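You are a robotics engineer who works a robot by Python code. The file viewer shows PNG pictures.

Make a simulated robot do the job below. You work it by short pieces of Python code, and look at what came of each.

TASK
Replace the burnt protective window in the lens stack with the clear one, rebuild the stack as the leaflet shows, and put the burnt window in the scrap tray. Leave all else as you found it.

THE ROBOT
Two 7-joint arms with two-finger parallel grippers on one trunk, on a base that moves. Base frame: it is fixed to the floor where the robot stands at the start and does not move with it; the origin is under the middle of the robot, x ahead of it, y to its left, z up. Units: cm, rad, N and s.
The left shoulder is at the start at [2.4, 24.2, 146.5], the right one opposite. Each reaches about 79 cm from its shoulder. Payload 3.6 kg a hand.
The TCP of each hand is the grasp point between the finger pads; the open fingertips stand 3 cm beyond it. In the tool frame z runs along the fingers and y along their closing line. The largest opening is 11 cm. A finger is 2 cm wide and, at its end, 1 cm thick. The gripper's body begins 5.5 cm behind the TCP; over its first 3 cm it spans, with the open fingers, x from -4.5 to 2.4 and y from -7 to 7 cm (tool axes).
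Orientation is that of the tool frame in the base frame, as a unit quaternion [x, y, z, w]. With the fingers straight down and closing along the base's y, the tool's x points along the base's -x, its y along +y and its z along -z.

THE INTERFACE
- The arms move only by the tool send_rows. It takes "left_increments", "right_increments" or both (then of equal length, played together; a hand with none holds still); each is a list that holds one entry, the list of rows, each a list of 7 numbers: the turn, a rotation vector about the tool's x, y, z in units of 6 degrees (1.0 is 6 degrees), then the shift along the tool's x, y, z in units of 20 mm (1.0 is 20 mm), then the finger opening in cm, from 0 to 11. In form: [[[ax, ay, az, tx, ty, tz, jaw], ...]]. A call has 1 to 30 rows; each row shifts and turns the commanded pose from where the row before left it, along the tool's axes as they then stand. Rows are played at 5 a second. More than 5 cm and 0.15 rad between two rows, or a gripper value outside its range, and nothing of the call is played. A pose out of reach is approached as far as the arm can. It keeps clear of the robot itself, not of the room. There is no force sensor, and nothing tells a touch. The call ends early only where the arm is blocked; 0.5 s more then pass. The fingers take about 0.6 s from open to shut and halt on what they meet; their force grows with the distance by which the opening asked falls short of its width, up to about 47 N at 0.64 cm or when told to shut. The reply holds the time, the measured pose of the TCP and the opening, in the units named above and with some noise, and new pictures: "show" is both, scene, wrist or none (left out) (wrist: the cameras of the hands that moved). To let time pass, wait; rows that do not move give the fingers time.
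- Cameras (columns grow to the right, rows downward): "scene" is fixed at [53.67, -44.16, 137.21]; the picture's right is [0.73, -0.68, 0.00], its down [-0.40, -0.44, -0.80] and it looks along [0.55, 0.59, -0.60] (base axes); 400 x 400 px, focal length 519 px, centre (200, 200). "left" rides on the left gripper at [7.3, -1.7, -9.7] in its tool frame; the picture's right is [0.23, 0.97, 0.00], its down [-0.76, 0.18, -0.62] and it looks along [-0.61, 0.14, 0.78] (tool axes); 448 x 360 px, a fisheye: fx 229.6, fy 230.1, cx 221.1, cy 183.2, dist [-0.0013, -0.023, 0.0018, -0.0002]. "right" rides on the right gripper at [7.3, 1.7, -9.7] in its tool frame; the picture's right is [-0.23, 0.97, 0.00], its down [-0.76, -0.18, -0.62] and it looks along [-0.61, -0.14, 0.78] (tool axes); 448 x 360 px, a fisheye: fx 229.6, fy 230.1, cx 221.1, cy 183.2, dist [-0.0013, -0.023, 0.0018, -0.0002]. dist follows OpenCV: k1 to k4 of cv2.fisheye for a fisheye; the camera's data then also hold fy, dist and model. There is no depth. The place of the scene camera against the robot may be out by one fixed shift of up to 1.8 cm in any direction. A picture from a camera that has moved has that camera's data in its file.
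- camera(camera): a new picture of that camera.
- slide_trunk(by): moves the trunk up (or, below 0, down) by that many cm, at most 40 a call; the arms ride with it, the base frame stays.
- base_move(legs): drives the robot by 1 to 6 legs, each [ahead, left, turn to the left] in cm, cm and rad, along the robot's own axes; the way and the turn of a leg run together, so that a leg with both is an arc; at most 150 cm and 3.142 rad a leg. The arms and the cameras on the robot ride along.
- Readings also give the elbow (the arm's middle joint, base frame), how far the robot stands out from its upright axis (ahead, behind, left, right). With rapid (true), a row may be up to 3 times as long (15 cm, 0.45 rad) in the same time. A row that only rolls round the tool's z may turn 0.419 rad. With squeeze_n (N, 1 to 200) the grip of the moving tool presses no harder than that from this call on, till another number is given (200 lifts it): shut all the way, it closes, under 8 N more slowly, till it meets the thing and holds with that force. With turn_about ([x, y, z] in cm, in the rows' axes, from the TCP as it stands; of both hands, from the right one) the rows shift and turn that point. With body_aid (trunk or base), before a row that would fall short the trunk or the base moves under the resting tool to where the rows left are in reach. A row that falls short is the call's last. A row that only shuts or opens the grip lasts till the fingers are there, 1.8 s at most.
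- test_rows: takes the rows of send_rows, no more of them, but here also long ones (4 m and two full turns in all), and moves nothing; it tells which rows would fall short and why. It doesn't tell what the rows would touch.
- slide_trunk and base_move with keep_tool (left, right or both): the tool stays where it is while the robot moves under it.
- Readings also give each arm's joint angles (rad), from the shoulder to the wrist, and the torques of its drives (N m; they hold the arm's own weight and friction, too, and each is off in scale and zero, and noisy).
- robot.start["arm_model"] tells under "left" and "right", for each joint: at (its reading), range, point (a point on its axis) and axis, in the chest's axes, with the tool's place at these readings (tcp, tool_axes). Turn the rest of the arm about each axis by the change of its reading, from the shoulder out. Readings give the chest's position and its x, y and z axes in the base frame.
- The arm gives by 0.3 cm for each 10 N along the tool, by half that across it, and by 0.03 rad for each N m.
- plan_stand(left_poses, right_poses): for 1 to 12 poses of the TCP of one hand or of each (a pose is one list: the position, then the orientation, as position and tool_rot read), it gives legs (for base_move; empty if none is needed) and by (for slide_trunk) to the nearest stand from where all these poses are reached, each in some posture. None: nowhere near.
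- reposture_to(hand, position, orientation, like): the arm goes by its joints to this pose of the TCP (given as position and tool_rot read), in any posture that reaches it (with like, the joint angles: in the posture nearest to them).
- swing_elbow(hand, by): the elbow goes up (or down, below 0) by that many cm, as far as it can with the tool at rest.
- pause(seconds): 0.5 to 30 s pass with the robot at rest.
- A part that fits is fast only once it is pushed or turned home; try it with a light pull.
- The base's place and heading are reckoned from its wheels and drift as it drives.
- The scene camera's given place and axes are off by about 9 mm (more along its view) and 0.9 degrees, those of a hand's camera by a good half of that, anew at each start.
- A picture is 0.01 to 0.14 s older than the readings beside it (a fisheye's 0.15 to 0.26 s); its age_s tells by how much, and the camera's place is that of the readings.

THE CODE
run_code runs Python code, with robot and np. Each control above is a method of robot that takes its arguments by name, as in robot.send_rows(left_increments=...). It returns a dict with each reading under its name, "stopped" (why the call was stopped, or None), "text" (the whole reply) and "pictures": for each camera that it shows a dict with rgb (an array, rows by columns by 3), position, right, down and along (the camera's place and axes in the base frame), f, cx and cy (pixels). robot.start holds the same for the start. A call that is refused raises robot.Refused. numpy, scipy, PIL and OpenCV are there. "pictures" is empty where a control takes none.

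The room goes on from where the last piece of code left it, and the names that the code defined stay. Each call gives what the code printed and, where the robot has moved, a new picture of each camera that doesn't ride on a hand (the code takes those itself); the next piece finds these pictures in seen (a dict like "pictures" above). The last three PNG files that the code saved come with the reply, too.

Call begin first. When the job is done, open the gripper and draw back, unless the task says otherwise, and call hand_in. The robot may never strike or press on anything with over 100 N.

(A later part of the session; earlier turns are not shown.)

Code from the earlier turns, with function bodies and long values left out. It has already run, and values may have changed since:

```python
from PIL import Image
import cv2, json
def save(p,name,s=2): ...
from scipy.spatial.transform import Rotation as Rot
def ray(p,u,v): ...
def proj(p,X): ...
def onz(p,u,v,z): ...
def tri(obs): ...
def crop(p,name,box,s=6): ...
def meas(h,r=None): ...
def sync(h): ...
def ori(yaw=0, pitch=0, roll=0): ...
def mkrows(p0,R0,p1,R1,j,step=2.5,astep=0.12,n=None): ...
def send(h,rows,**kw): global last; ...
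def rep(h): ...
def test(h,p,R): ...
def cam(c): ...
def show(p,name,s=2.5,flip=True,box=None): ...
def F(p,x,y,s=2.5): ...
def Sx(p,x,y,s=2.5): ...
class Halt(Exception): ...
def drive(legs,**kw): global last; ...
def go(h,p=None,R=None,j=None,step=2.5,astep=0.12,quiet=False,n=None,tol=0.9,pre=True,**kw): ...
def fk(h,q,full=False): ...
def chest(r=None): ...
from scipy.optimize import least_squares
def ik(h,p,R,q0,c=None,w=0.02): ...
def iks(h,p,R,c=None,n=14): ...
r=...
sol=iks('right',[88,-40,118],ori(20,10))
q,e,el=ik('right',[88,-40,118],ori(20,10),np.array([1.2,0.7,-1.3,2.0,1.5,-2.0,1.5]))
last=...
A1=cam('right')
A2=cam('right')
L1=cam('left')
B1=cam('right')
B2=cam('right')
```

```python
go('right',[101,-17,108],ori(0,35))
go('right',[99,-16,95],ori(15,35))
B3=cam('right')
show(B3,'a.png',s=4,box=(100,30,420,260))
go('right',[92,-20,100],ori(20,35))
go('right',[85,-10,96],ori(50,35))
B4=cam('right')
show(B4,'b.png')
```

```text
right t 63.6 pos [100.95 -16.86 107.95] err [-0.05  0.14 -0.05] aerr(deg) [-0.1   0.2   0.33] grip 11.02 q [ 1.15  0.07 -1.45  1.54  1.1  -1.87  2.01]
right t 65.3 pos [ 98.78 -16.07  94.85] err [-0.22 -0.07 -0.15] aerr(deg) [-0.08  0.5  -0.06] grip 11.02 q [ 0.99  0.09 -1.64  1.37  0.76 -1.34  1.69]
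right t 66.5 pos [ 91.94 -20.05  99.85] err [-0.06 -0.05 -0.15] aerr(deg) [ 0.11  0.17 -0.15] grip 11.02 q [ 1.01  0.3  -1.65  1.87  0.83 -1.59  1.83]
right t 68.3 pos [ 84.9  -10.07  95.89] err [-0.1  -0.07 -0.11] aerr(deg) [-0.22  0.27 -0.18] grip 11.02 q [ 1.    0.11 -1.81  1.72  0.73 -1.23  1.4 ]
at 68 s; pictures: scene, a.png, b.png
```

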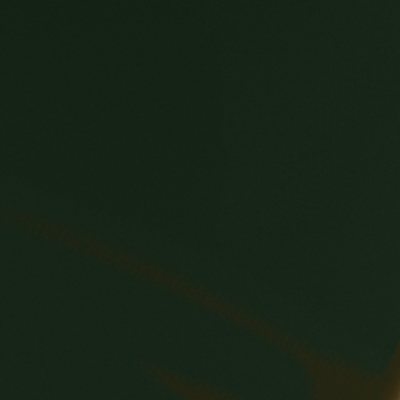

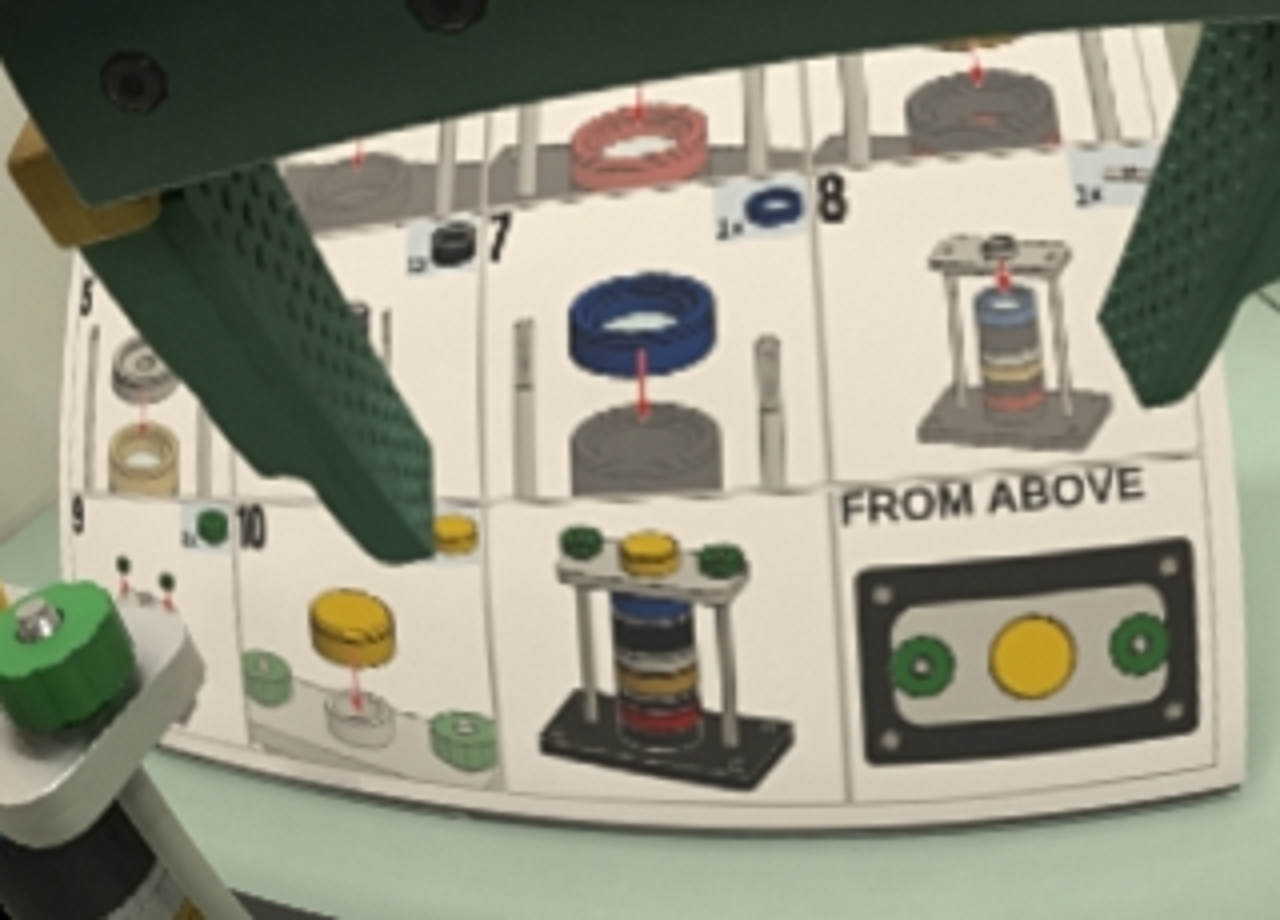

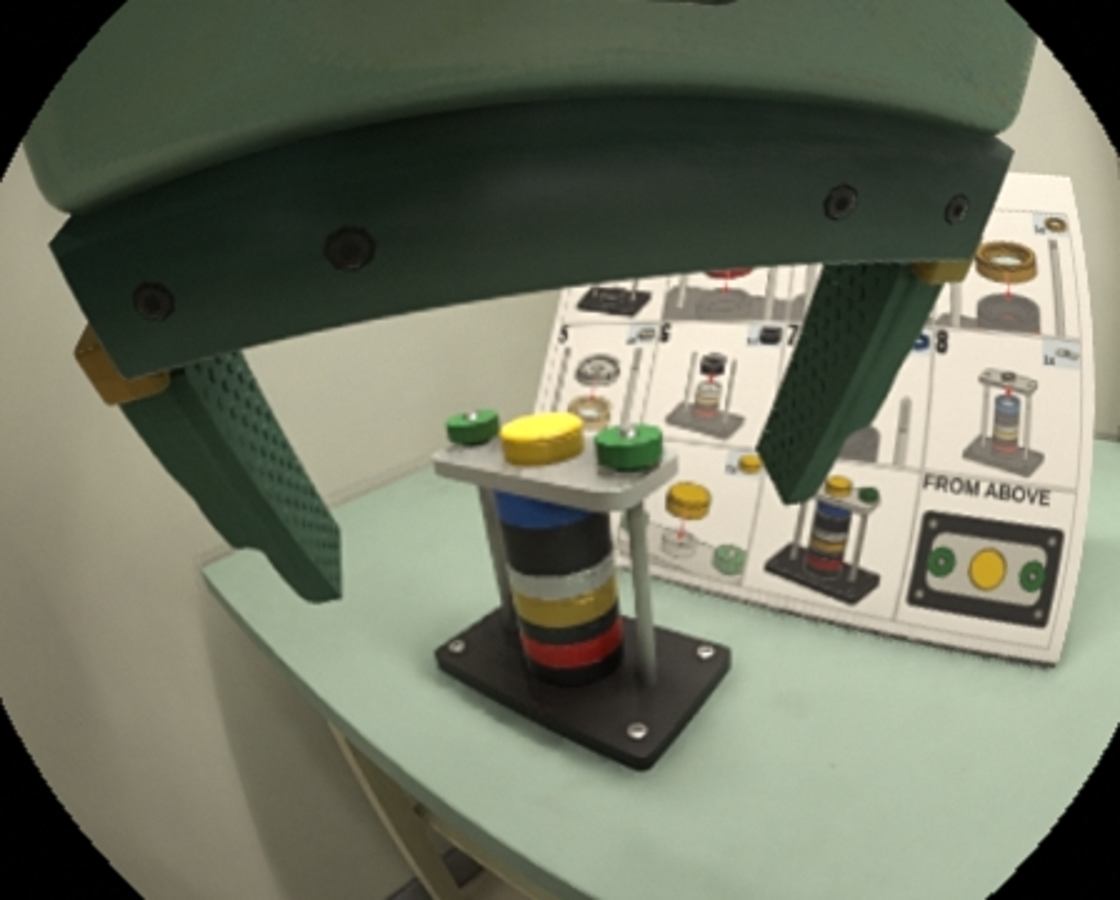

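```python
go('right',[85,-20,112],ori(60,45))
last=robot.slide_trunk(by=-5); sync('left');sync('right')
go('left',[88,6,108],ori(0,0))
print(last['left_elbow'],last['stands out'])
go('right',[86,-14,112],ori(75,55))
C1=cam('right');show(C1,'a.png')
C1L=meas('left')
```

```text
right t 70.3 pos [ 84.87 -19.94 111.84] err [-0.13  0.06 -0.16] aerr(deg) [-0.22  0.09 -0.06] grip 11.02 q [ 1.3   0.57 -1.71  2.33  0.89 -1.16  1.25]
left t 73.1 pos [ 88.03   6.14 107.95] err [ 0.03  0.14 -0.05] aerr(deg) [ 0.34 -0.23  0.11] grip 11.0 q [ 0.87  1.03 -0.82  2.2   2.15 -2.32  1.85]
[70.22, 28.2, 120.36] [41.6, 31.6, 57.3, 44.7]
right t 74.5 pos [ 85.86 -14.04 112.15] err [-0.14 -0.04  0.15] aerr(deg) [-0.18 -0.2  -0.04] grip 11.02 q [ 1.14  0.47 -1.38  2.22  1.1  -1.05  0.73]
at 74 s; pictures: scene, a.png
```

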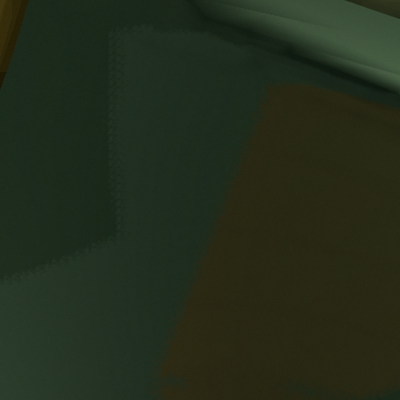

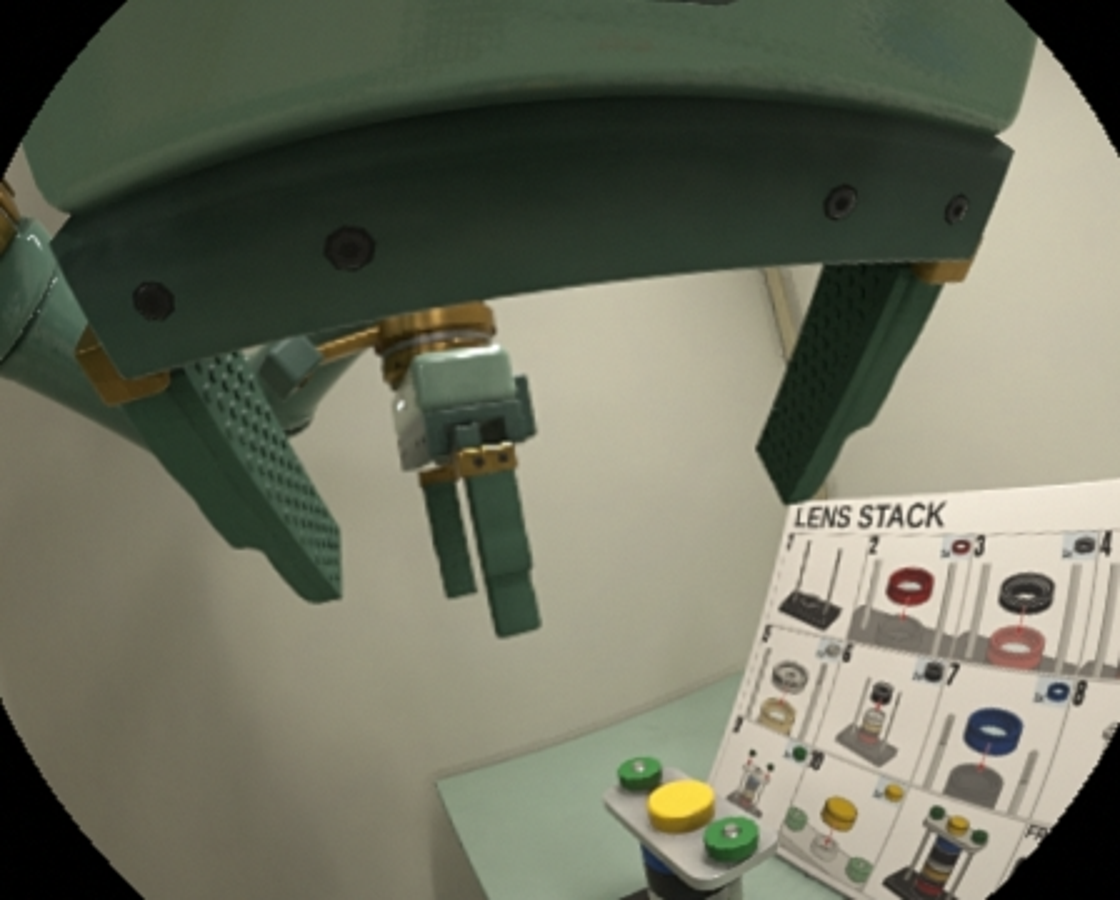

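```python
show(C1,'a.png',s=8,box=(200,80,360,260))
go('left',[88,6,106],ori(-55,0),j=4.6)
C2=cam('right');show(C2,'b.png',s=7,box=(170,70,350,260));C2L=meas('left')
print(last['text'])
```

```text
left t 76.4 pos [ 88.27   6.21 105.97] err [ 0.27  0.21 -0.03] aerr(deg) [0.05 0.1  0.13] grip 4.64 q [ 0.67  0.93 -0.64  2.17  2.13 -2.46  0.92]
time_s: 76.4
left_position: [88.27, 6.21, 105.97]
left_tool_rot: [0.461, 0.888, 0.0, -0.001]
left_grip_width: 4.64
left_joint angles: [0.668, 0.932, -0.642, 2.175, 2.129, -2.459, 0.915]
left_joint torques: [9.04, 5.61, 5.77, 2.04, -0.06, -0.06, -0.03]
left_elbow: [69.21, 26.38, 116.43]
right_position: [85.87, -14.04, 112.11]
right_tool_rot: [-0.541, 0.704, 0.279, 0.366]
right_grip_width: 11.02
right_joint angles: [1.129, 0.471, -1.386, 2.217, 1.089, -1.045, 0.726]
right_joint torques: [10.99, -0.98, 6.06, 3.62, -0.32, 0.57, 0.07]
right_elbow: [81.51, -57.45, 118.25]
left joints allow a turn about the tool's z of: [4.189, -2.269]
trunk travel left (down, up): [-42.9, 33.4]
robot x, y, heading: [51.7, -21.98, 0.0]
stands out: [42.3, 31.6, 55.9, 42.0]
chest position: [53.85, -21.73, 131.52]
chest axes: [[0.9984, -0.0005, -0.0571], [0.0005, 1.0, -0.0001], [0.0571, 0.0001, 0.9984]]
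at 76 s; pictures: scene, a.png, b.png
```

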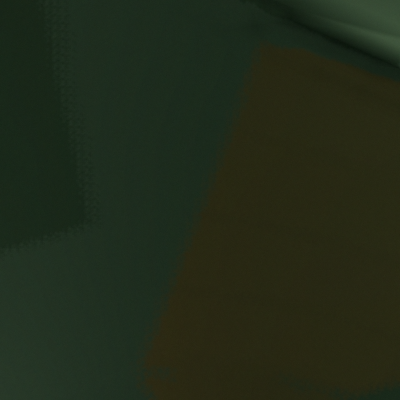

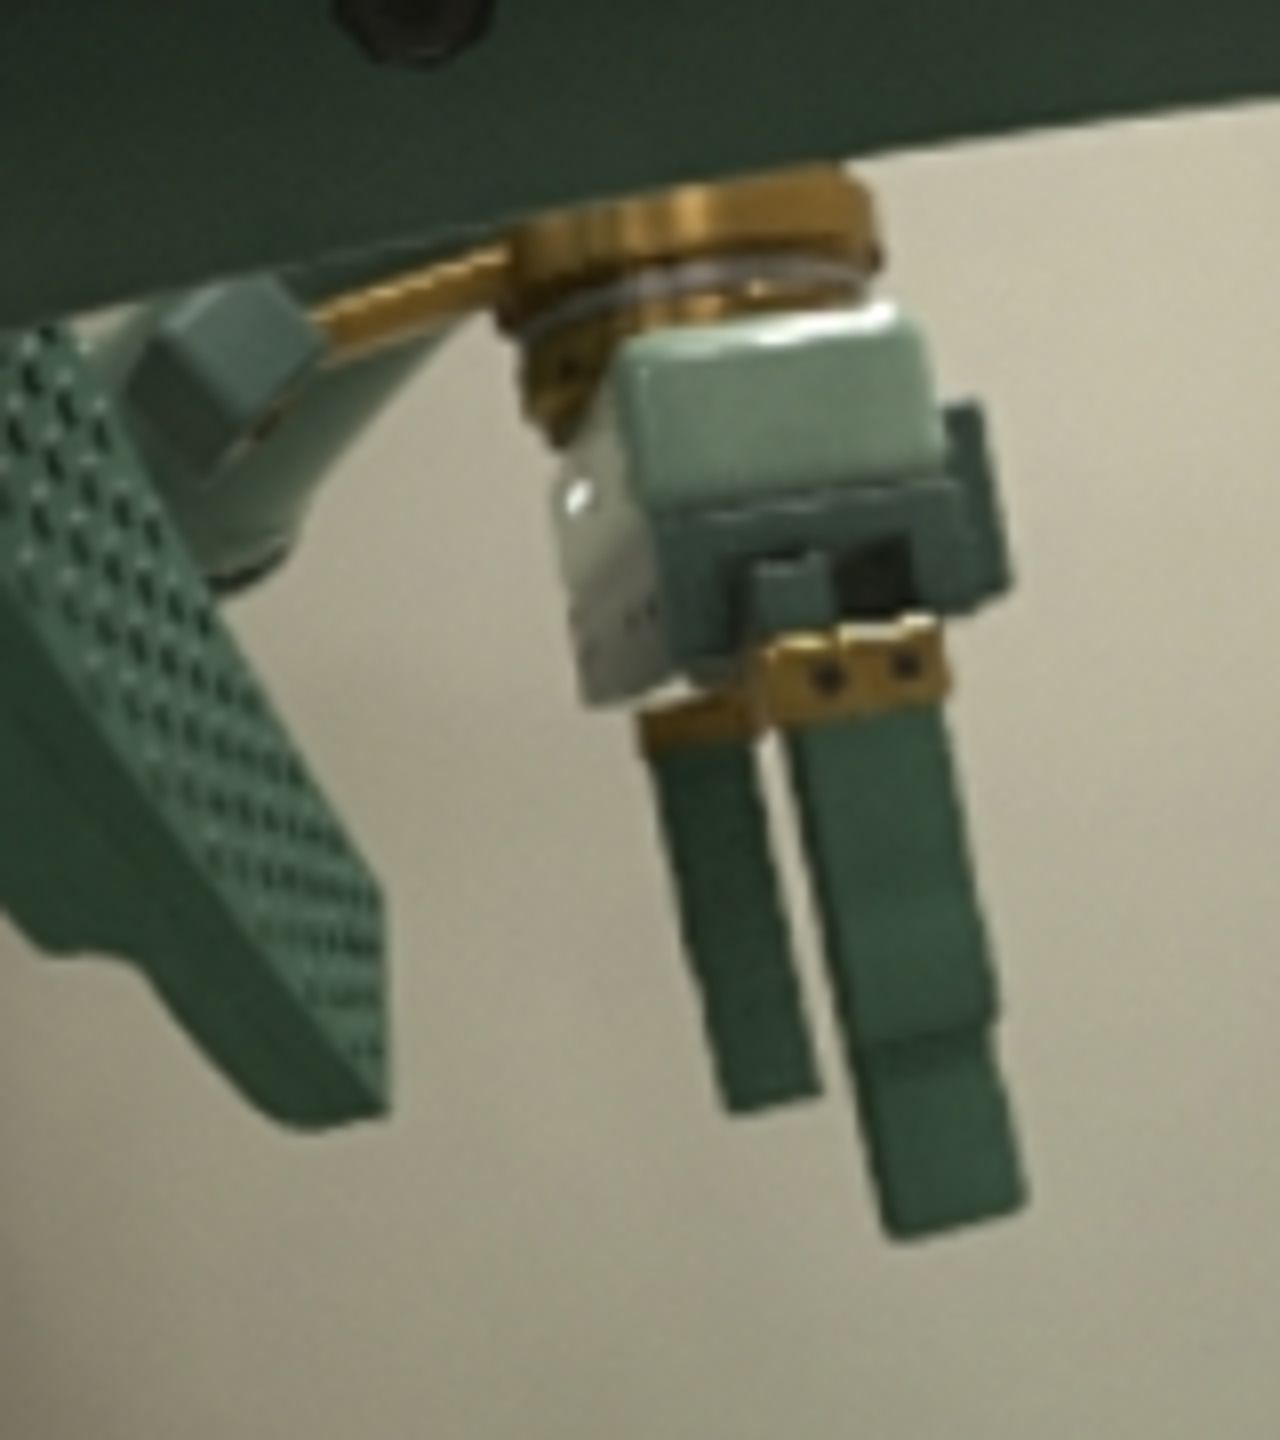

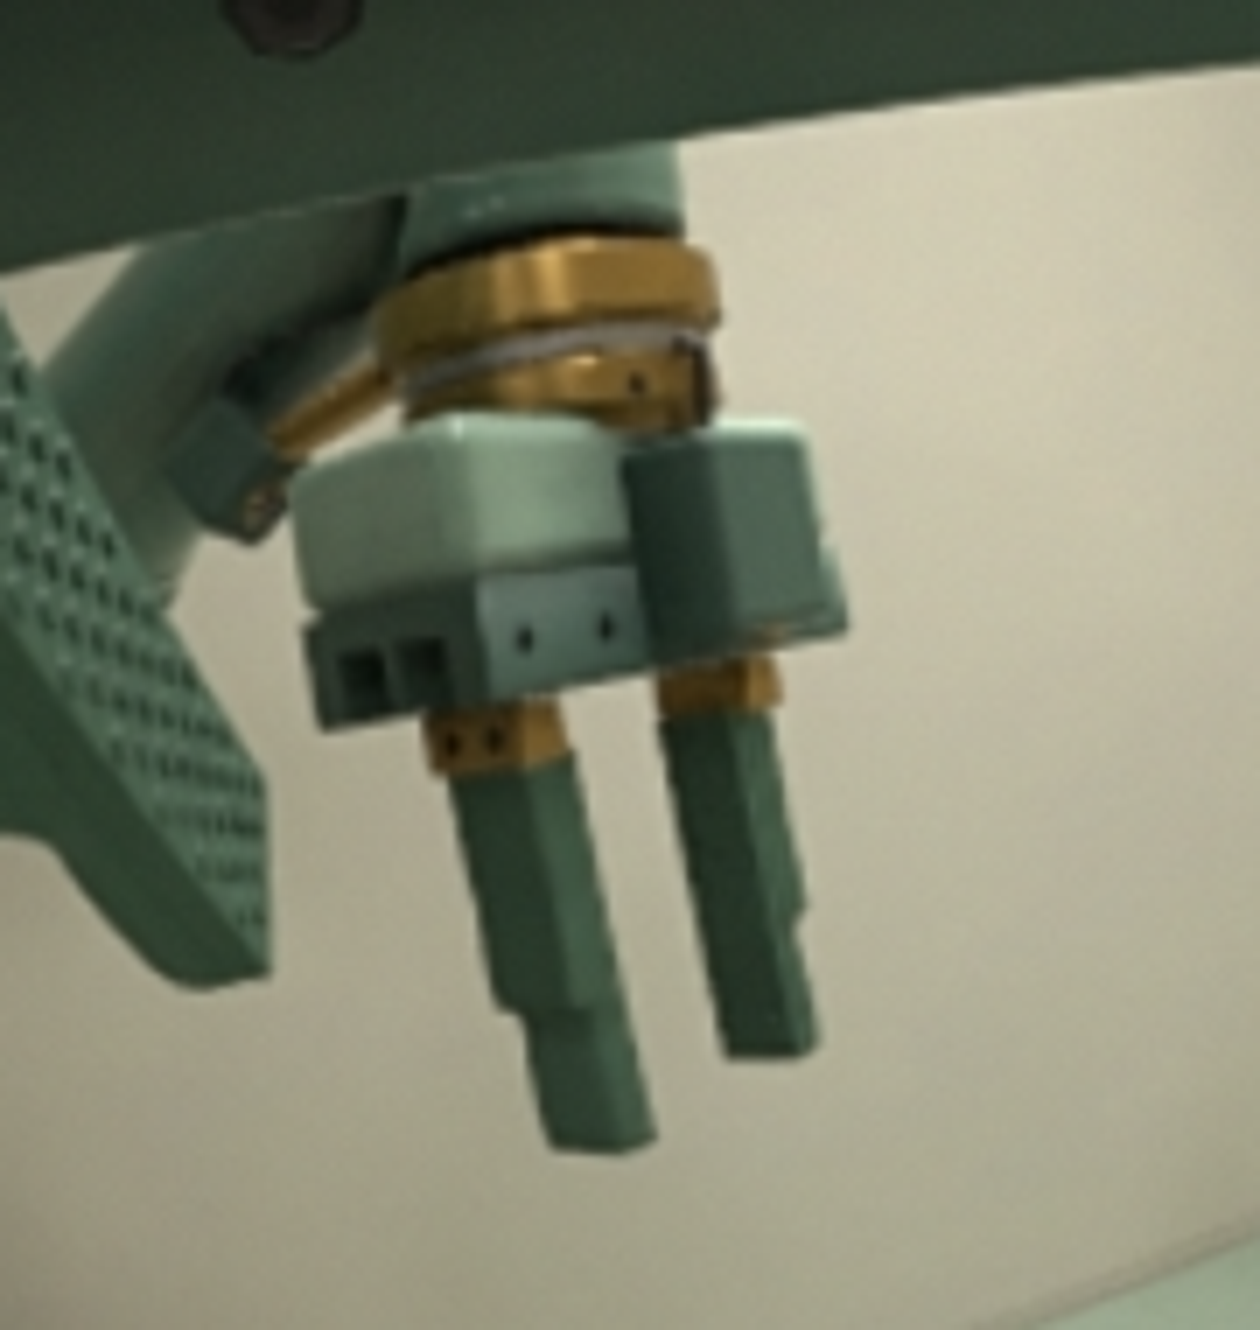

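```python
go('right',[82,-36,106],ori(40,35))
views={'left':[],'right':[]}
def snap(c,tag='',store=True):
    global last
    r=robot.camera(camera=c); p=r['pictures'][c]; p['cam']=c; p['tag']=tag
    p['tcp']={h:meas(h,r) for h in('left','right')} if 'left_position' in r else {h:meas(h) for h in('left','right')}
    p['grip']={h:last[h+'_grip_width'] for h in('left','right')}
    if store: views[c].append(p)
    return p
def hold(s=0.5):
    global last
    last=robot.pause(seconds=s)
r=robot.camera(camera='left');print(r.keys())
for P,y,pt in [([93,1,104],-70,0),([93,1,103],-35,0),([93,1,103],0,0),([93,1,103],45,0),([93,1,103],90,0),([93,1,103],135,0),([93,1,104],180,0)]:
    go('left',P,ori(y,pt),j=11);hold();snap('left','cal')
    print(last['left_elbow'])
def sheet(ps,name,cols=3,s=1.2):
    ims=[Image.fromarray(p['rgb']).rotate(180).resize((int(448*s),int(360*s))) for p in ps]
    W,H=ims[0].size;im=Image.new('RGB',(W*cols,H*((len(ims)+cols-1)//cols)))
    for i,a in enumerate(ims): im.paste(a,(W*(i%cols),H*(i//cols)))
    im.save(name)
sheet(views['left'],'a.png')
```

```text
NOT MOVED: right hand would fall short: row 4, 5, 6 (row 4: joint 4 at its end (1 is at the shoulder); short by 2.7 cm and 0.087 rad; the last pose is in reach with the trunk moved by 10.0 cm; with body_aid the robot looks for a place from which the rows are in reach)
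Traceback (most recent call last):
  File "code23", line 2, in <module>
    go('right',[82,-36,106],ori(40,35))
    ~~^^^^^^^^^^^^^^^^^^^^^^^^^^^^^^^^^
  File "code10", line 12, in go
    print('NOT MOVED:',t); raise Halt()
                           ^^^^^^^^^^^^
Halt
at 76 s; pictures: scene
```

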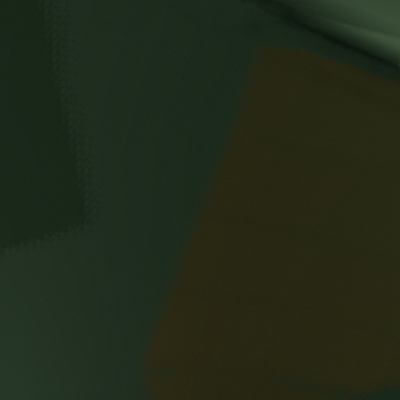

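```python
go('right',[92,-32,104],ori(40,30))
views={'left':[],'right':[]}
def snap(c,tag='',store=True):
    global last
    r=robot.camera(camera=c); p=r['pictures'][c]; p['cam']=c; p['tag']=tag
    p['tcp']={h:meas(h,r) for h in('left','right')} if 'left_position' in r else {h:meas(h) for h in('left','right')}
    p['grip']={h:last[h+'_grip_width'] for h in('left','right')}
    if store: views[c].append(p)
    return p
def hold(s=0.5):
    global last
    last=robot.pause(seconds=s)
def sheet(ps,name,cols=3,s=1.2):
    ims=[Image.fromarray(p['rgb']).rotate(180).resize((int(448*s),int(360*s))) for p in ps]
    W,H=ims[0].size;im=Image.new('RGB',(W*cols,H*((len(ims)+cols-1)//cols)))
    for i,a in enumerate(ims): im.paste(a,(W*(i%cols),H*(i//cols)))
    im.save(name)
r=robot.camera(camera='left');print(r.keys())
for P,y,pt in [([93,1,104],-70,0),([93,1,103],-35,0),([93,1,103],0,0),([93,1,103],45,0),([93,1,103],90,0),([93,1,103],135,0),([93,1,104],180,0)]:
    go('left',P,ori(y,pt),j=11);hold();snap('left','cal')
    print(last['left_elbow'])
sheet(views['left'],'a.png')
```

```text
right t 78.6 pos [ 91.99 -32.09 104.02] err [-0.01 -0.09  0.02] aerr(deg) [ 0.14 -0.3   0.08] grip 11.02 q [ 1.14  0.8  -1.43  2.23  1.23 -1.43  1.17]
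dict_keys(['stopped', 'text', 'taken', 'pictures'])
left t 79.8 pos [ 93.03   1.29 103.94] err [ 0.03  0.29 -0.06] aerr(deg) [-0.04 -0.25  0.36] grip 11.02 q [ 0.8   0.73 -0.79  1.97  2.02 -2.46  0.66]
[74.45, 21.58, 114.6]
left t 81.9 pos [ 93.02   1.23 102.91] err [ 0.02  0.23 -0.09] aerr(deg) [ 0.07 -0.14  0.45] grip 11.02 q [ 0.85  0.77 -0.9   1.96  1.94 -2.3   1.18]
[74.41, 22.31, 115.86]
left t 83.9 pos [ 93.     1.06 102.78] err [ 0.    0.06 -0.22] aerr(deg) [ 0.23  0.   -0.11] grip 11.02 q [ 0.92  0.8  -0.98  1.96  1.93 -2.22  1.76]
[74.85, 22.97, 117.37]
left t 86.3 pos [ 93.11   1.1  102.84] err [ 0.11  0.1  -0.16] aerr(deg) [0.   0.   0.28] grip 11.02 q [ 0.97  0.82 -1.06  1.96  1.91 -2.14  2.52]
[75.05, 23.68, 118.53]
left t 88.9 pos [ 93.12   1.24 102.84] err [ 0.12  0.24 -0.16] aerr(deg) [-0.32  0.    0.16] grip 11.02 q [ 1.97  0.73 -2.34  1.96  1.94 -1.15  3.  ]
[80.26, 21.79, 137.42]
NOT MOVED: left hand would fall short: row 2, 3, 4, 5, 6 (row 2: joint 3, 7 at its end (1 is at the shoulder); short by 0.2 cm and 0.14 rad; another posture of the arm reaches the last pose; with body_aid the robot looks for a place from which the rows are in reach)
Traceback (most recent call last):
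  File "code24", line 21, in <module>
    go('left',P,ori(y,pt),j=11);hold();snap('left','cal')
    ~~^^^^^^^^^^^^^^^^^^^^^^^^^
  File "code10", line 12, in go
    print('NOT MOVED:',t); raise Halt()
                           ^^^^^^^^^^^^
Halt
at 89 s; pictures: scene
```

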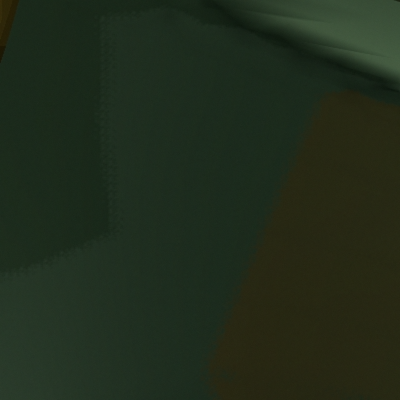

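```python
for P,y,pt in [([93,1,104],0,0),([93,1,103],-100,0),([93,1,103],-140,0),([93,1,104],-180,0)]:
    go('left',P,ori(y,pt),j=11,astep=0.15);hold();snap('left','cal')
    print(last['left_elbow'])
go('left',[90,2,105],ori(-90,0),astep=0.15)
for P,y,pt in [([90,1,104],0,25),([100,0,110],0,35),([86,1,104],0,35),([83,1,97],0,30),([85,9,100],-40,30),([85,-4,101],25,30),([96,0,106],0,-15)]:
    go('left',P,ori(y,pt),j=11,astep=0.15);hold();snap('left','cal')
    print(last['left_elbow'])
sheet(views['left'],'a.png',cols=4,s=0.9)
```

```text
left t 91.9 pos [ 93.     1.19 103.81] err [ 0.    0.19 -0.19] aerr(deg) [-0.11  0.23 -0.11] grip 11.02 q [ 1.8   0.83 -2.08  1.96  1.93 -1.39  1.5 ]
[78.92, 23.35, 134.09]
left t 95.4 pos [ 93.15   1.11 102.85] err [ 0.15  0.11 -0.15] aerr(deg) [-0.09 -0.07  0.18] grip 11.02 q [ 1.63  0.86 -1.9   1.95  1.88 -1.5  -0.2 ]
[78.07, 24.62, 131.11]
left t 97.3 pos [ 93.09   1.1  102.79] err [ 0.09  0.1  -0.21] aerr(deg) [-0.08  0.22  0.35] grip 11.02 q [ 1.57  0.88 -1.82  1.95  1.89 -1.56 -0.88]
[78.02, 24.42, 129.83]
left t 99.2 pos [ 93.03   1.15 103.82] err [ 0.03  0.15 -0.18] aerr(deg) [0.11 0.23 0.23] grip 11.02 q [ 1.53  0.89 -1.75  1.96  1.91 -1.64 -1.55]
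[77.66, 24.78, 129.11]
left t 102.4 pos [ 90.11   2.08 104.76] err [ 0.11  0.08 -0.24] aerr(deg) [ 0.08 -0.08  0.32] grip 11.02 q [ 1.69  0.95 -1.93  2.09  1.9  -1.53  0.04]
left t 104.9 pos [ 90.09   1.12 103.85] err [ 0.09  0.12 -0.15] aerr(deg) [-0.21 -0.18  0.42] grip 11.02 q [ 1.55  1.03 -1.92  2.37  1.22 -1.5   1.96]
[74.19, 27.67, 129.15]
left t 107.0 pos [100.14   0.09 109.85] err [ 0.14  0.09 -0.15] aerr(deg) [-0.03  0.09  0.11] grip 11.02 q [ 1.65  0.93 -1.82  2.14  1.25 -1.44  1.81]
[76.75, 25.74, 131.48]
NOT MOVED: left hand would fall short: row 4 (row 4: joint 4 at its end (1 is at the shoulder); short by 2.0 cm and 0.0 rad; the last pose is in reach with the trunk moved by 5.0 cm; with body_aid the robot looks for a place from which the rows are in reach)
Traceback (most recent call last):
  File "code25", line 7, in <module>
    go('left',P,ori(y,pt),j=11,astep=0.15);hold();snap('left','cal')
    ~~^^^^^^^^^^^^^^^^^^^^^^^^^^^^^^^^^^^^
  File "code10", line 12, in go
    print('NOT MOVED:',t); raise Halt()
                           ^^^^^^^^^^^^
Halt
at 108 s; pictures: scene
```

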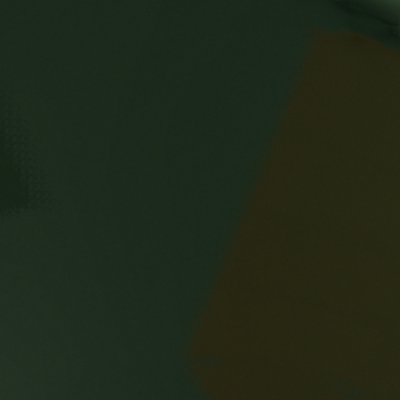

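```python
def trygo(*a,**k):
    try: go(*a,**k); return True
    except Halt:
        if last['stopped']: raise
        return False
for P,y,pt in [([90,10,103],-40,28),([90,-4,103],25,28),([96,0,106],0,-15),([98,4,108],-30,25)]:
    if trygo('left',P,ori(y,pt),j=11,astep=0.15): hold();snap('left','cal')
go('left',[92,16,108],ori(-90,0),astep=0.15)
print(last['left_elbow'],last['stands out'])
for P,y,pt in [([92,-18,104],40,30),([88,-12,100],50,35),([92,-12,98],90,35),([95,-9,104],110,25),([92,-6,104],90,0),([92,-6,104],30,0),([98,-12,106],0,30),([90,-8,104],-10,20),([86,-10,100],30,45)]:
    if trygo('right',P,ori(y,pt),j=11,astep=0.15): hold();snap('right','cal')
go('right',[92,-25,104],ori(60,30))
sheet(views['left'],'a.png',cols=4,s=0.9);sheet(views['right'],'b.png',cols=3,s=1.0)
```

```text
left t 109.4 pos [ 89.94  10.08 102.87] err [-0.06  0.08 -0.13] aerr(deg) [-0.17 -0.39 -0.02] grip 11.02 q [ 1.52  1.45 -1.91  2.19  1.44 -0.85  0.36]
left t 112.0 pos [ 90.23  -3.73 102.87] err [ 0.23  0.27 -0.13] aerr(deg) [ 0.3  -0.15  0.17] grip 11.02 q [ 1.48  0.69 -1.89  2.27  1.42 -1.94  2.75]
left t 114.4 pos [ 96.19   0.06 105.82] err [ 0.19  0.06 -0.18] aerr(deg) [0.   0.17 0.  ] grip 11.02 q [ 1.54  0.71 -1.7   1.6   2.32 -1.9   1.49]
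left t 116.5 pos [ 98.06   4.18 107.85] err [ 0.06  0.18 -0.15] aerr(deg) [ 0.06  0.11 -0.15] grip 11.02 q [ 1.3   1.11 -1.41  2.04  1.57 -1.32  0.81]
left t 119.1 pos [ 92.01  16.09 107.76] err [ 0.01  0.09 -0.24] aerr(deg) [-0.    0.16  0.16] grip 11.02 q [ 1.35  1.27 -1.41  1.93  2.03 -1.82 -0.34]
[67.43, 31.71, 129.06] [47.2, 31.6, 59.8, 50.9]
right t 120.8 pos [ 91.88 -18.02 104.04] err [-0.12 -0.02  0.04] aerr(deg) [-0.04 -0.13  0.07] grip 11.02 q [ 1.16  0.32 -1.48  1.98  1.21 -1.63  1.42]
right t 122.5 pos [ 87.96 -12.02 100.03] err [-0.04 -0.02  0.03] aerr(deg) [ 0.15 -0.16  0.16] grip 11.02 q [ 1.04  0.2  -1.56  1.92  0.96 -1.47  1.29]
right t 124.3 pos [ 91.95 -11.91  98.15] err [-0.05  0.09  0.15] aerr(deg) [-0.03 -0.1   0.05] grip 11.02 q [ 1.18  0.23 -1.6   1.57  1.55 -0.99 -0.  ]
right t 125.9 pos [ 94.9   -8.93 104.18] err [-0.1   0.07  0.18] aerr(deg) [-0.04  0.08  0.3 ] grip 11.02 q [ 1.37 -0.   -1.56  1.24  2.01 -1.38 -0.35]
right t 127.8 pos [ 91.99  -5.98 104.18] err [-0.01  0.02  0.18] aerr(deg) [ 0.08 -0.24 -0.24] grip 11.02 q [ 1.57 -0.33 -1.82  1.08  2.1  -1.6   0.32]
right t 130.2 pos [ 91.87  -6.   104.1 ] err [-0.13  0.    0.1 ] aerr(deg) [-0.05 -0.25  0.02] grip 11.02 q [ 1.67 -0.36 -1.95  1.08  2.22 -1.48  1.3 ]
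right t 132.7 pos [ 97.83 -12.04 106.28] err [-0.17 -0.04  0.28] aerr(deg) [-0.06 -0.27  0.22] grip 11.02 q [ 1.83 -0.2  -2.09  1.51  1.62 -1.32  2.23]
right t 135.2 pos [ 89.92  -8.03 104.  ] err [-0.08 -0.03  0.  ] aerr(deg) [-0.01 -0.11  0.1 ] grip 11.02 q [ 1.72 -0.32 -1.98  1.45  1.82 -1.53  2.46]
right t 137.4 pos [ 86.14  -9.96 100.1 ] err [0.14 0.04 0.1 ] aerr(deg) [ 0.16 -0.06  0.56] grip 11.02 q [ 1.51 -0.12 -2.11  1.93  0.88 -1.54  2.38]
right t 139.8 pos [ 91.98 -24.89 104.14] err [-0.02  0.11  0.14] aerr(deg) [ 0.2  -0.34  0.31] grip 11.02 q [ 1.96  0.37 -2.35  2.08  1.08 -0.55  1.18]
at 140 s; pictures: scene, a.png, b.png
```

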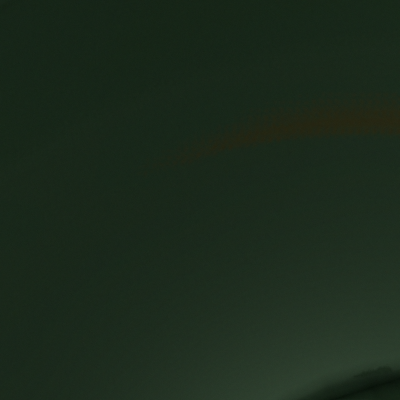

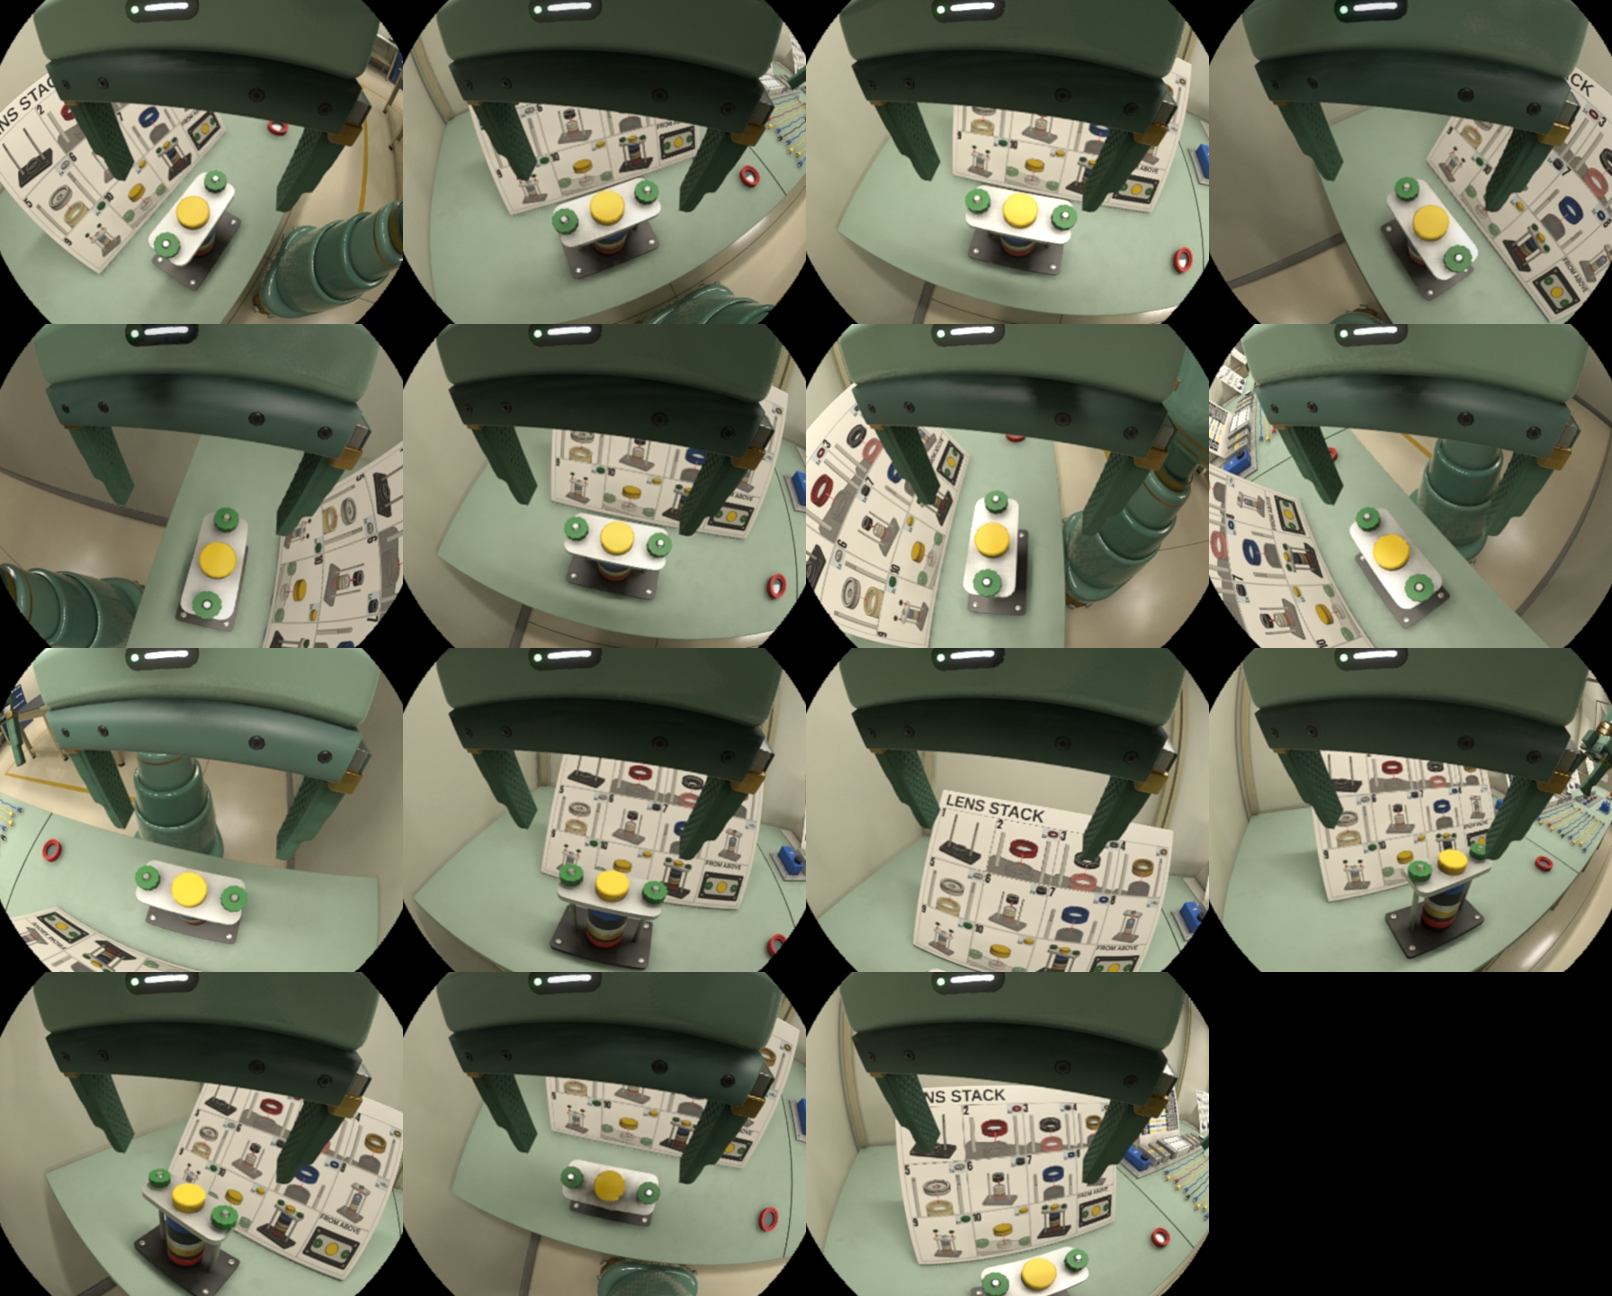

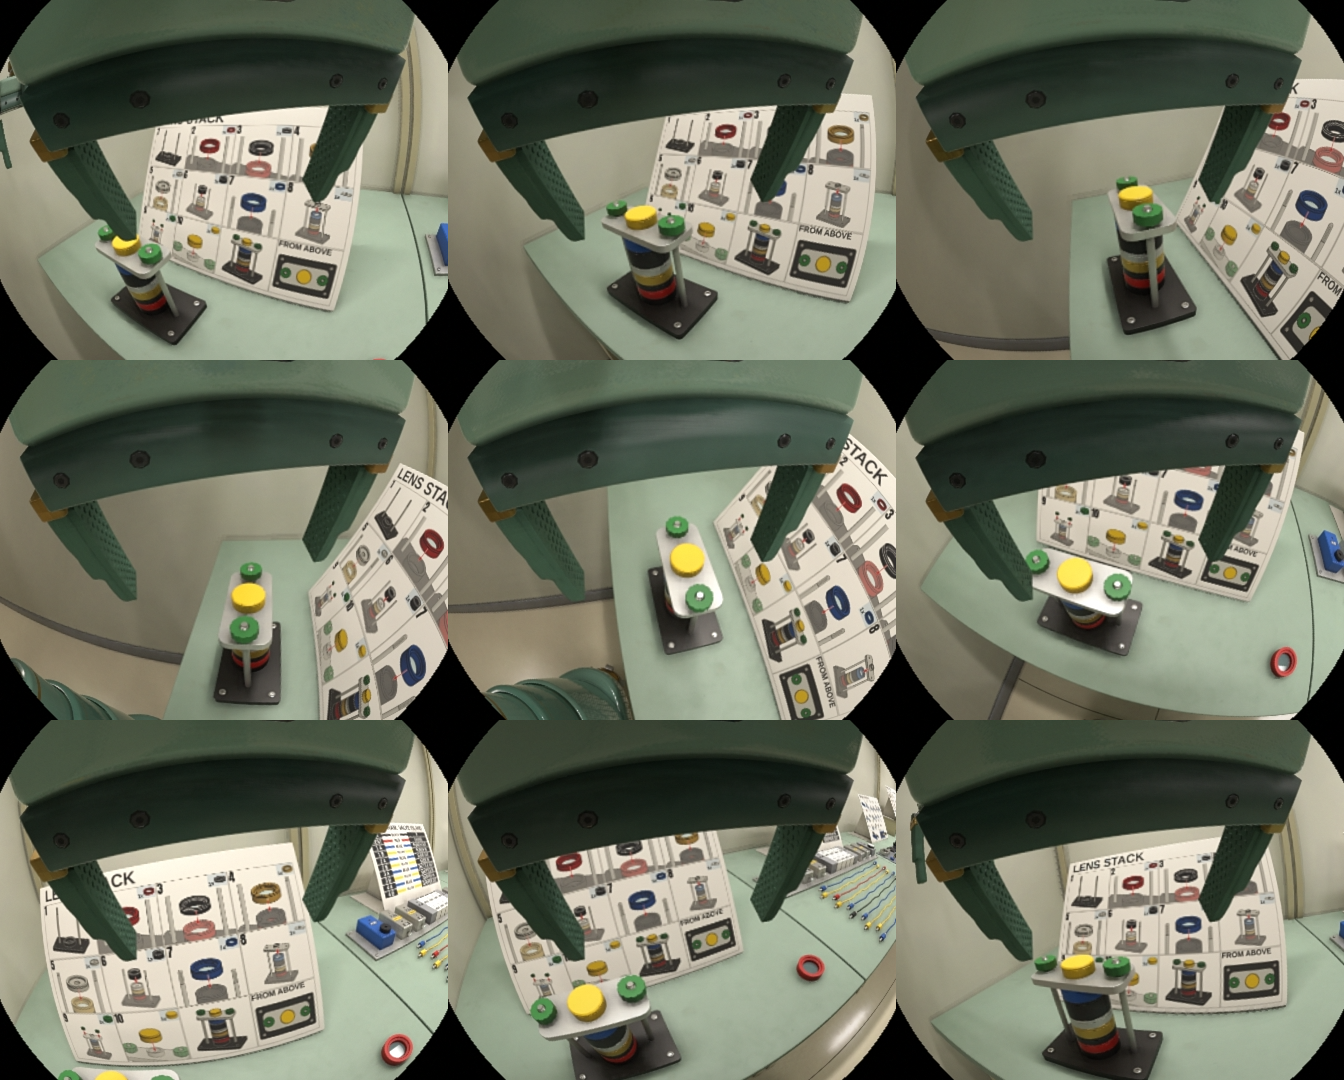

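```python
CAL={'left':np.zeros(6),'right':np.zeros(6)}
def fix(p,c=None):
    c=CAL[p['cam']] if c is None else c
    if 'raw' in p: p=p['raw']
    M=np.array([p['right'],p['down'],p['along']]).T
    U,_,Vt=np.linalg.svd(M);M=U@Vt
    M2=M@Rot.from_rotvec(c[:3]).as_matrix()
    q=dict(p);q['raw']=p;q['position']=np.array(p['position'])+M@c[3:6];q['right'],q['down'],q['along']=M2.T
    return q
PL=np.array([102.4,15.,81.,0,0.535,0]) # origin, yaw, tilt, spin
def plane(PL):
    R=Rot.from_euler('z',PL[3])*Rot.from_euler('y',PL[4])
    return PL[:3],R.apply([0,-1,0]),R.apply([0,0,1])
SC=14
def rect(p,PL):
    o,u,v=plane(PL);a=np.arange(0,41*SC)/SC;b=np.arange(0,30*SC)/SC
    A,B=np.meshgrid(a,b);X=o+A[...,None]*u+B[...,None]*v
    uv=proj(p,X).astype(np.float32)
    return cv2.remap(p['rgb'],uv[...,0],uv[...,1],cv2.INTER_CUBIC),uv
allv=views['left']+views['right']
def gray(im):
    g=np.log(im.astype(np.float32).mean(2)+15);return cv2.GaussianBlur(g,(0,0),1.3)
def matches(ref,PL,srch,thr,hw=20):
    G=gray(ref);obs=[];o,u,v=plane(PL);pts=[]
    for i in range(hw+srch+2,G.shape[0]-hw-srch-2,22):
        for j in range(hw+srch+2,G.shape[1]-hw-srch-2,22):
            T=G[i-hw:i+hw+1,j-hw:j+hw+1];gy,gx=np.gradient(T)
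            ev=np.linalg.eigvalsh([[(gx*gx).mean(),(gx*gy).mean()],[(gx*gy).mean(),(gy*gy).mean()]])
            if ev[0]>4e-4: pts.append((i,j))
    for k,p in enumerate(allv):
        q=fix(p);im,uv=rect(q,PL);g=gray(im)
        for n,(i,j) in enumerate(pts):
            r=cv2.matchTemplate(g[i-hw-srch:i+hw+srch+1,j-hw-srch:j+hw+srch+1],G[i-hw:i+hw+1,j-hw:j+hw+1],cv2.TM_CCOEFF_NORMED)
            a,b=np.unravel_index(r.argmax(),r.shape)
            if r[a,b]<thr or a in(0,2*srch) or b in(0,2*srch): continue
            da=0.5*(r[a-1,b]-r[a+1,b])/(r[a-1,b]-2*r[a,b]+r[a+1,b]);db=0.5*(r[a,b-1]-r[a,b+1])/(r[a,b-1]-2*r[a,b]+r[a,b+1])
            X=o+(j+b+db-srch)/SC*u+(i+a+da-srch)/SC*v
            w=proj(q,X)
            if 3<w[0]<444 and 3<w[1]<356: obs.append((k,n,w[0],w[1]))
    return np.array(obs),np.array(pts)[:,::-1]/SC
ref,_=rect(fix(views['right'][6]),PL)
obs,pts=matches(ref,PL,16,0.88)
print(len(pts),np.bincount(obs[:,0].astype(int)))
def BA(obs,pts,PL,per=False):
    # unknown: 2x6 mount, plane pose(6), 2D affine stretch of ref (4+quadratic 6)
    k=obs[:,0].astype(int);n=obs[:,1].astype(int);nv=len(allv)
    def f(x):
        R=Rot.from_euler('z',x[15])*Rot.from_euler('y',x[16]);u=R.apply([0,-1,0]);v=R.apply([0,0,1])
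        a=pts[:,0]/20-1;b=pts[:,1]/15-1
        Bs=np.c_[a,b,a*a,a*b,b*b,a**3,a*a*b,a*b*b,b**3]
        X=x[12:15]+(pts[:,0]+Bs@x[17:26])[:,None]*u+(pts[:,1]+Bs@x[26:35])[:,None]*v
        res=np.zeros((len(obs),2))
        for i,p in enumerate(allv):
            m=k==i
            if not m.any(): continue
            c=x[0:6] if p['cam']=='left' else x[6:12]
            if per: c=c+x[35+6*i:41+6*i]
            res[m]=proj(fix(p,c),X[n[m]])-obs[m,2:]
        out=[res.ravel()]
        if per: out.append((x[35:].reshape(-1,6)/np.array([.001]*3+[.03]*3)).ravel()*0.5)
        return np.concatenate(out)
    x0=np.r_[CAL['left'],CAL['right'],PL[:5],np.zeros(18),np.zeros(6*nv if per else 0)]
    s=least_squares(f,x0,loss='soft_l1',f_scale=0.5,x_scale='jac',max_nfev=25)
    r=s.fun[:2*len(obs)].reshape(-1,2)
    print('med err',np.median(np.linalg.norm(r,axis=1)),'per view',np.array([np.median(np.linalg.norm(r[k==i],axis=1)) if (k==i).any() else 0 for i in range(nv)]))
    return s.x
x=BA(obs,pts,PL)
CAL['left'],CAL['right']=x[:6],x[6:12];PL[:5]=x[12:17]
for c in CAL: print(c,np.degrees(CAL[c][:3]),CAL[c][3:])
print(PL)
```

```text
277 [  0  34  92 127  43  92   7   0   0 159 212   3 187   1   2   3  29   2
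   1 123 113 277 165  35]
med err 0.3122945388764978 per view [ 0.    0.29  0.48  0.29  1.29  0.58  2.52  0.    0.    0.26  0.36  6.55
  0.32 15.38  5.27  9.24  0.85 16.74 13.21  0.41  0.13  0.22  0.2   0.95]
left [0.5  0.22 0.9 ] [-0.24  0.2   0.01]
right [-0.11 -0.53  0.01] [ 0.24 -0.04  0.7 ]
[105.52  15.47  79.45  -0.03   0.53   0.  ]
at 140 s; pictures: none, as the robot has not moved
```

```python
for it in range(2):
    ims=np.array([rect(fix(p),PL)[0] for p in [views['right'][6],views['left'][10],views['right'][8],views['left'][14],views['right'][1]]])
    ref=np.median(ims,0).astype(np.uint8) if it else ims[0]
    obs,pts=matches(ref,PL,14 if it==0 else 7,0.88)
    print(len(pts),np.bincount(obs[:,0].astype(int)))
    x=BA(obs,pts,PL,per=(it==1))
    CAL['left'],CAL['right']=x[:6],x[6:12];PL[:5]=x[12:17]
    for c in CAL: print(c,np.degrees(CAL[c][:3]),CAL[c][3:])
    print(PL)
print(np.degrees(x[35:].reshape(-1,6)[:,:3]).std(0),x[35:].reshape(-1,6)[:,3:].std(0))
Image.fromarray(ref[::-1]).resize((1148,840)).save('a.png')
```

```text
254 [124  83  78 124  81  78 137 126  46 146 204 164 176  69 197 206 163 120
 118 146 106 254 162 169]
med err 0.4666260133723042 per view [0.93 0.41 0.63 0.33 1.33 0.43 0.33 0.89 0.66 0.37 0.55 0.44 0.78 0.65
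 0.28 0.77 0.34 0.35 0.3  1.02 0.16 0.3  0.32 0.75]
left [0.28 0.45 0.8 ] [-0.4  -0.05 -0.  ]
right [-0.18 -0.41 -0.02] [ 0.08 -0.18  0.77]
[105.9   15.41  79.13  -0.03   0.53   0.  ]
265 [141  86  79 123  81  82 147 130  52 161 229 168 182  73 228 222 184 125
 139 163 104 230 162 197]
med err 0.10295792782477955 per view [0.12 0.1  0.09 0.1  0.11 0.08 0.15 0.14 0.15 0.09 0.1  0.12 0.08 0.14
 0.09 0.09 0.08 0.1  0.09 0.11 0.09 0.11 0.11 0.09]
left [0.23 0.48 0.9 ] [-0.4  -0.07  0.03]
right [-0.02 -0.26  0.03] [ 0.06 -0.08  0.77]
[105.84  15.39  79.17  -0.03   0.52   0.  ]
[0.05 0.04 0.05] [0.05 0.04 0.05]
at 140 s; pictures: a.png
```

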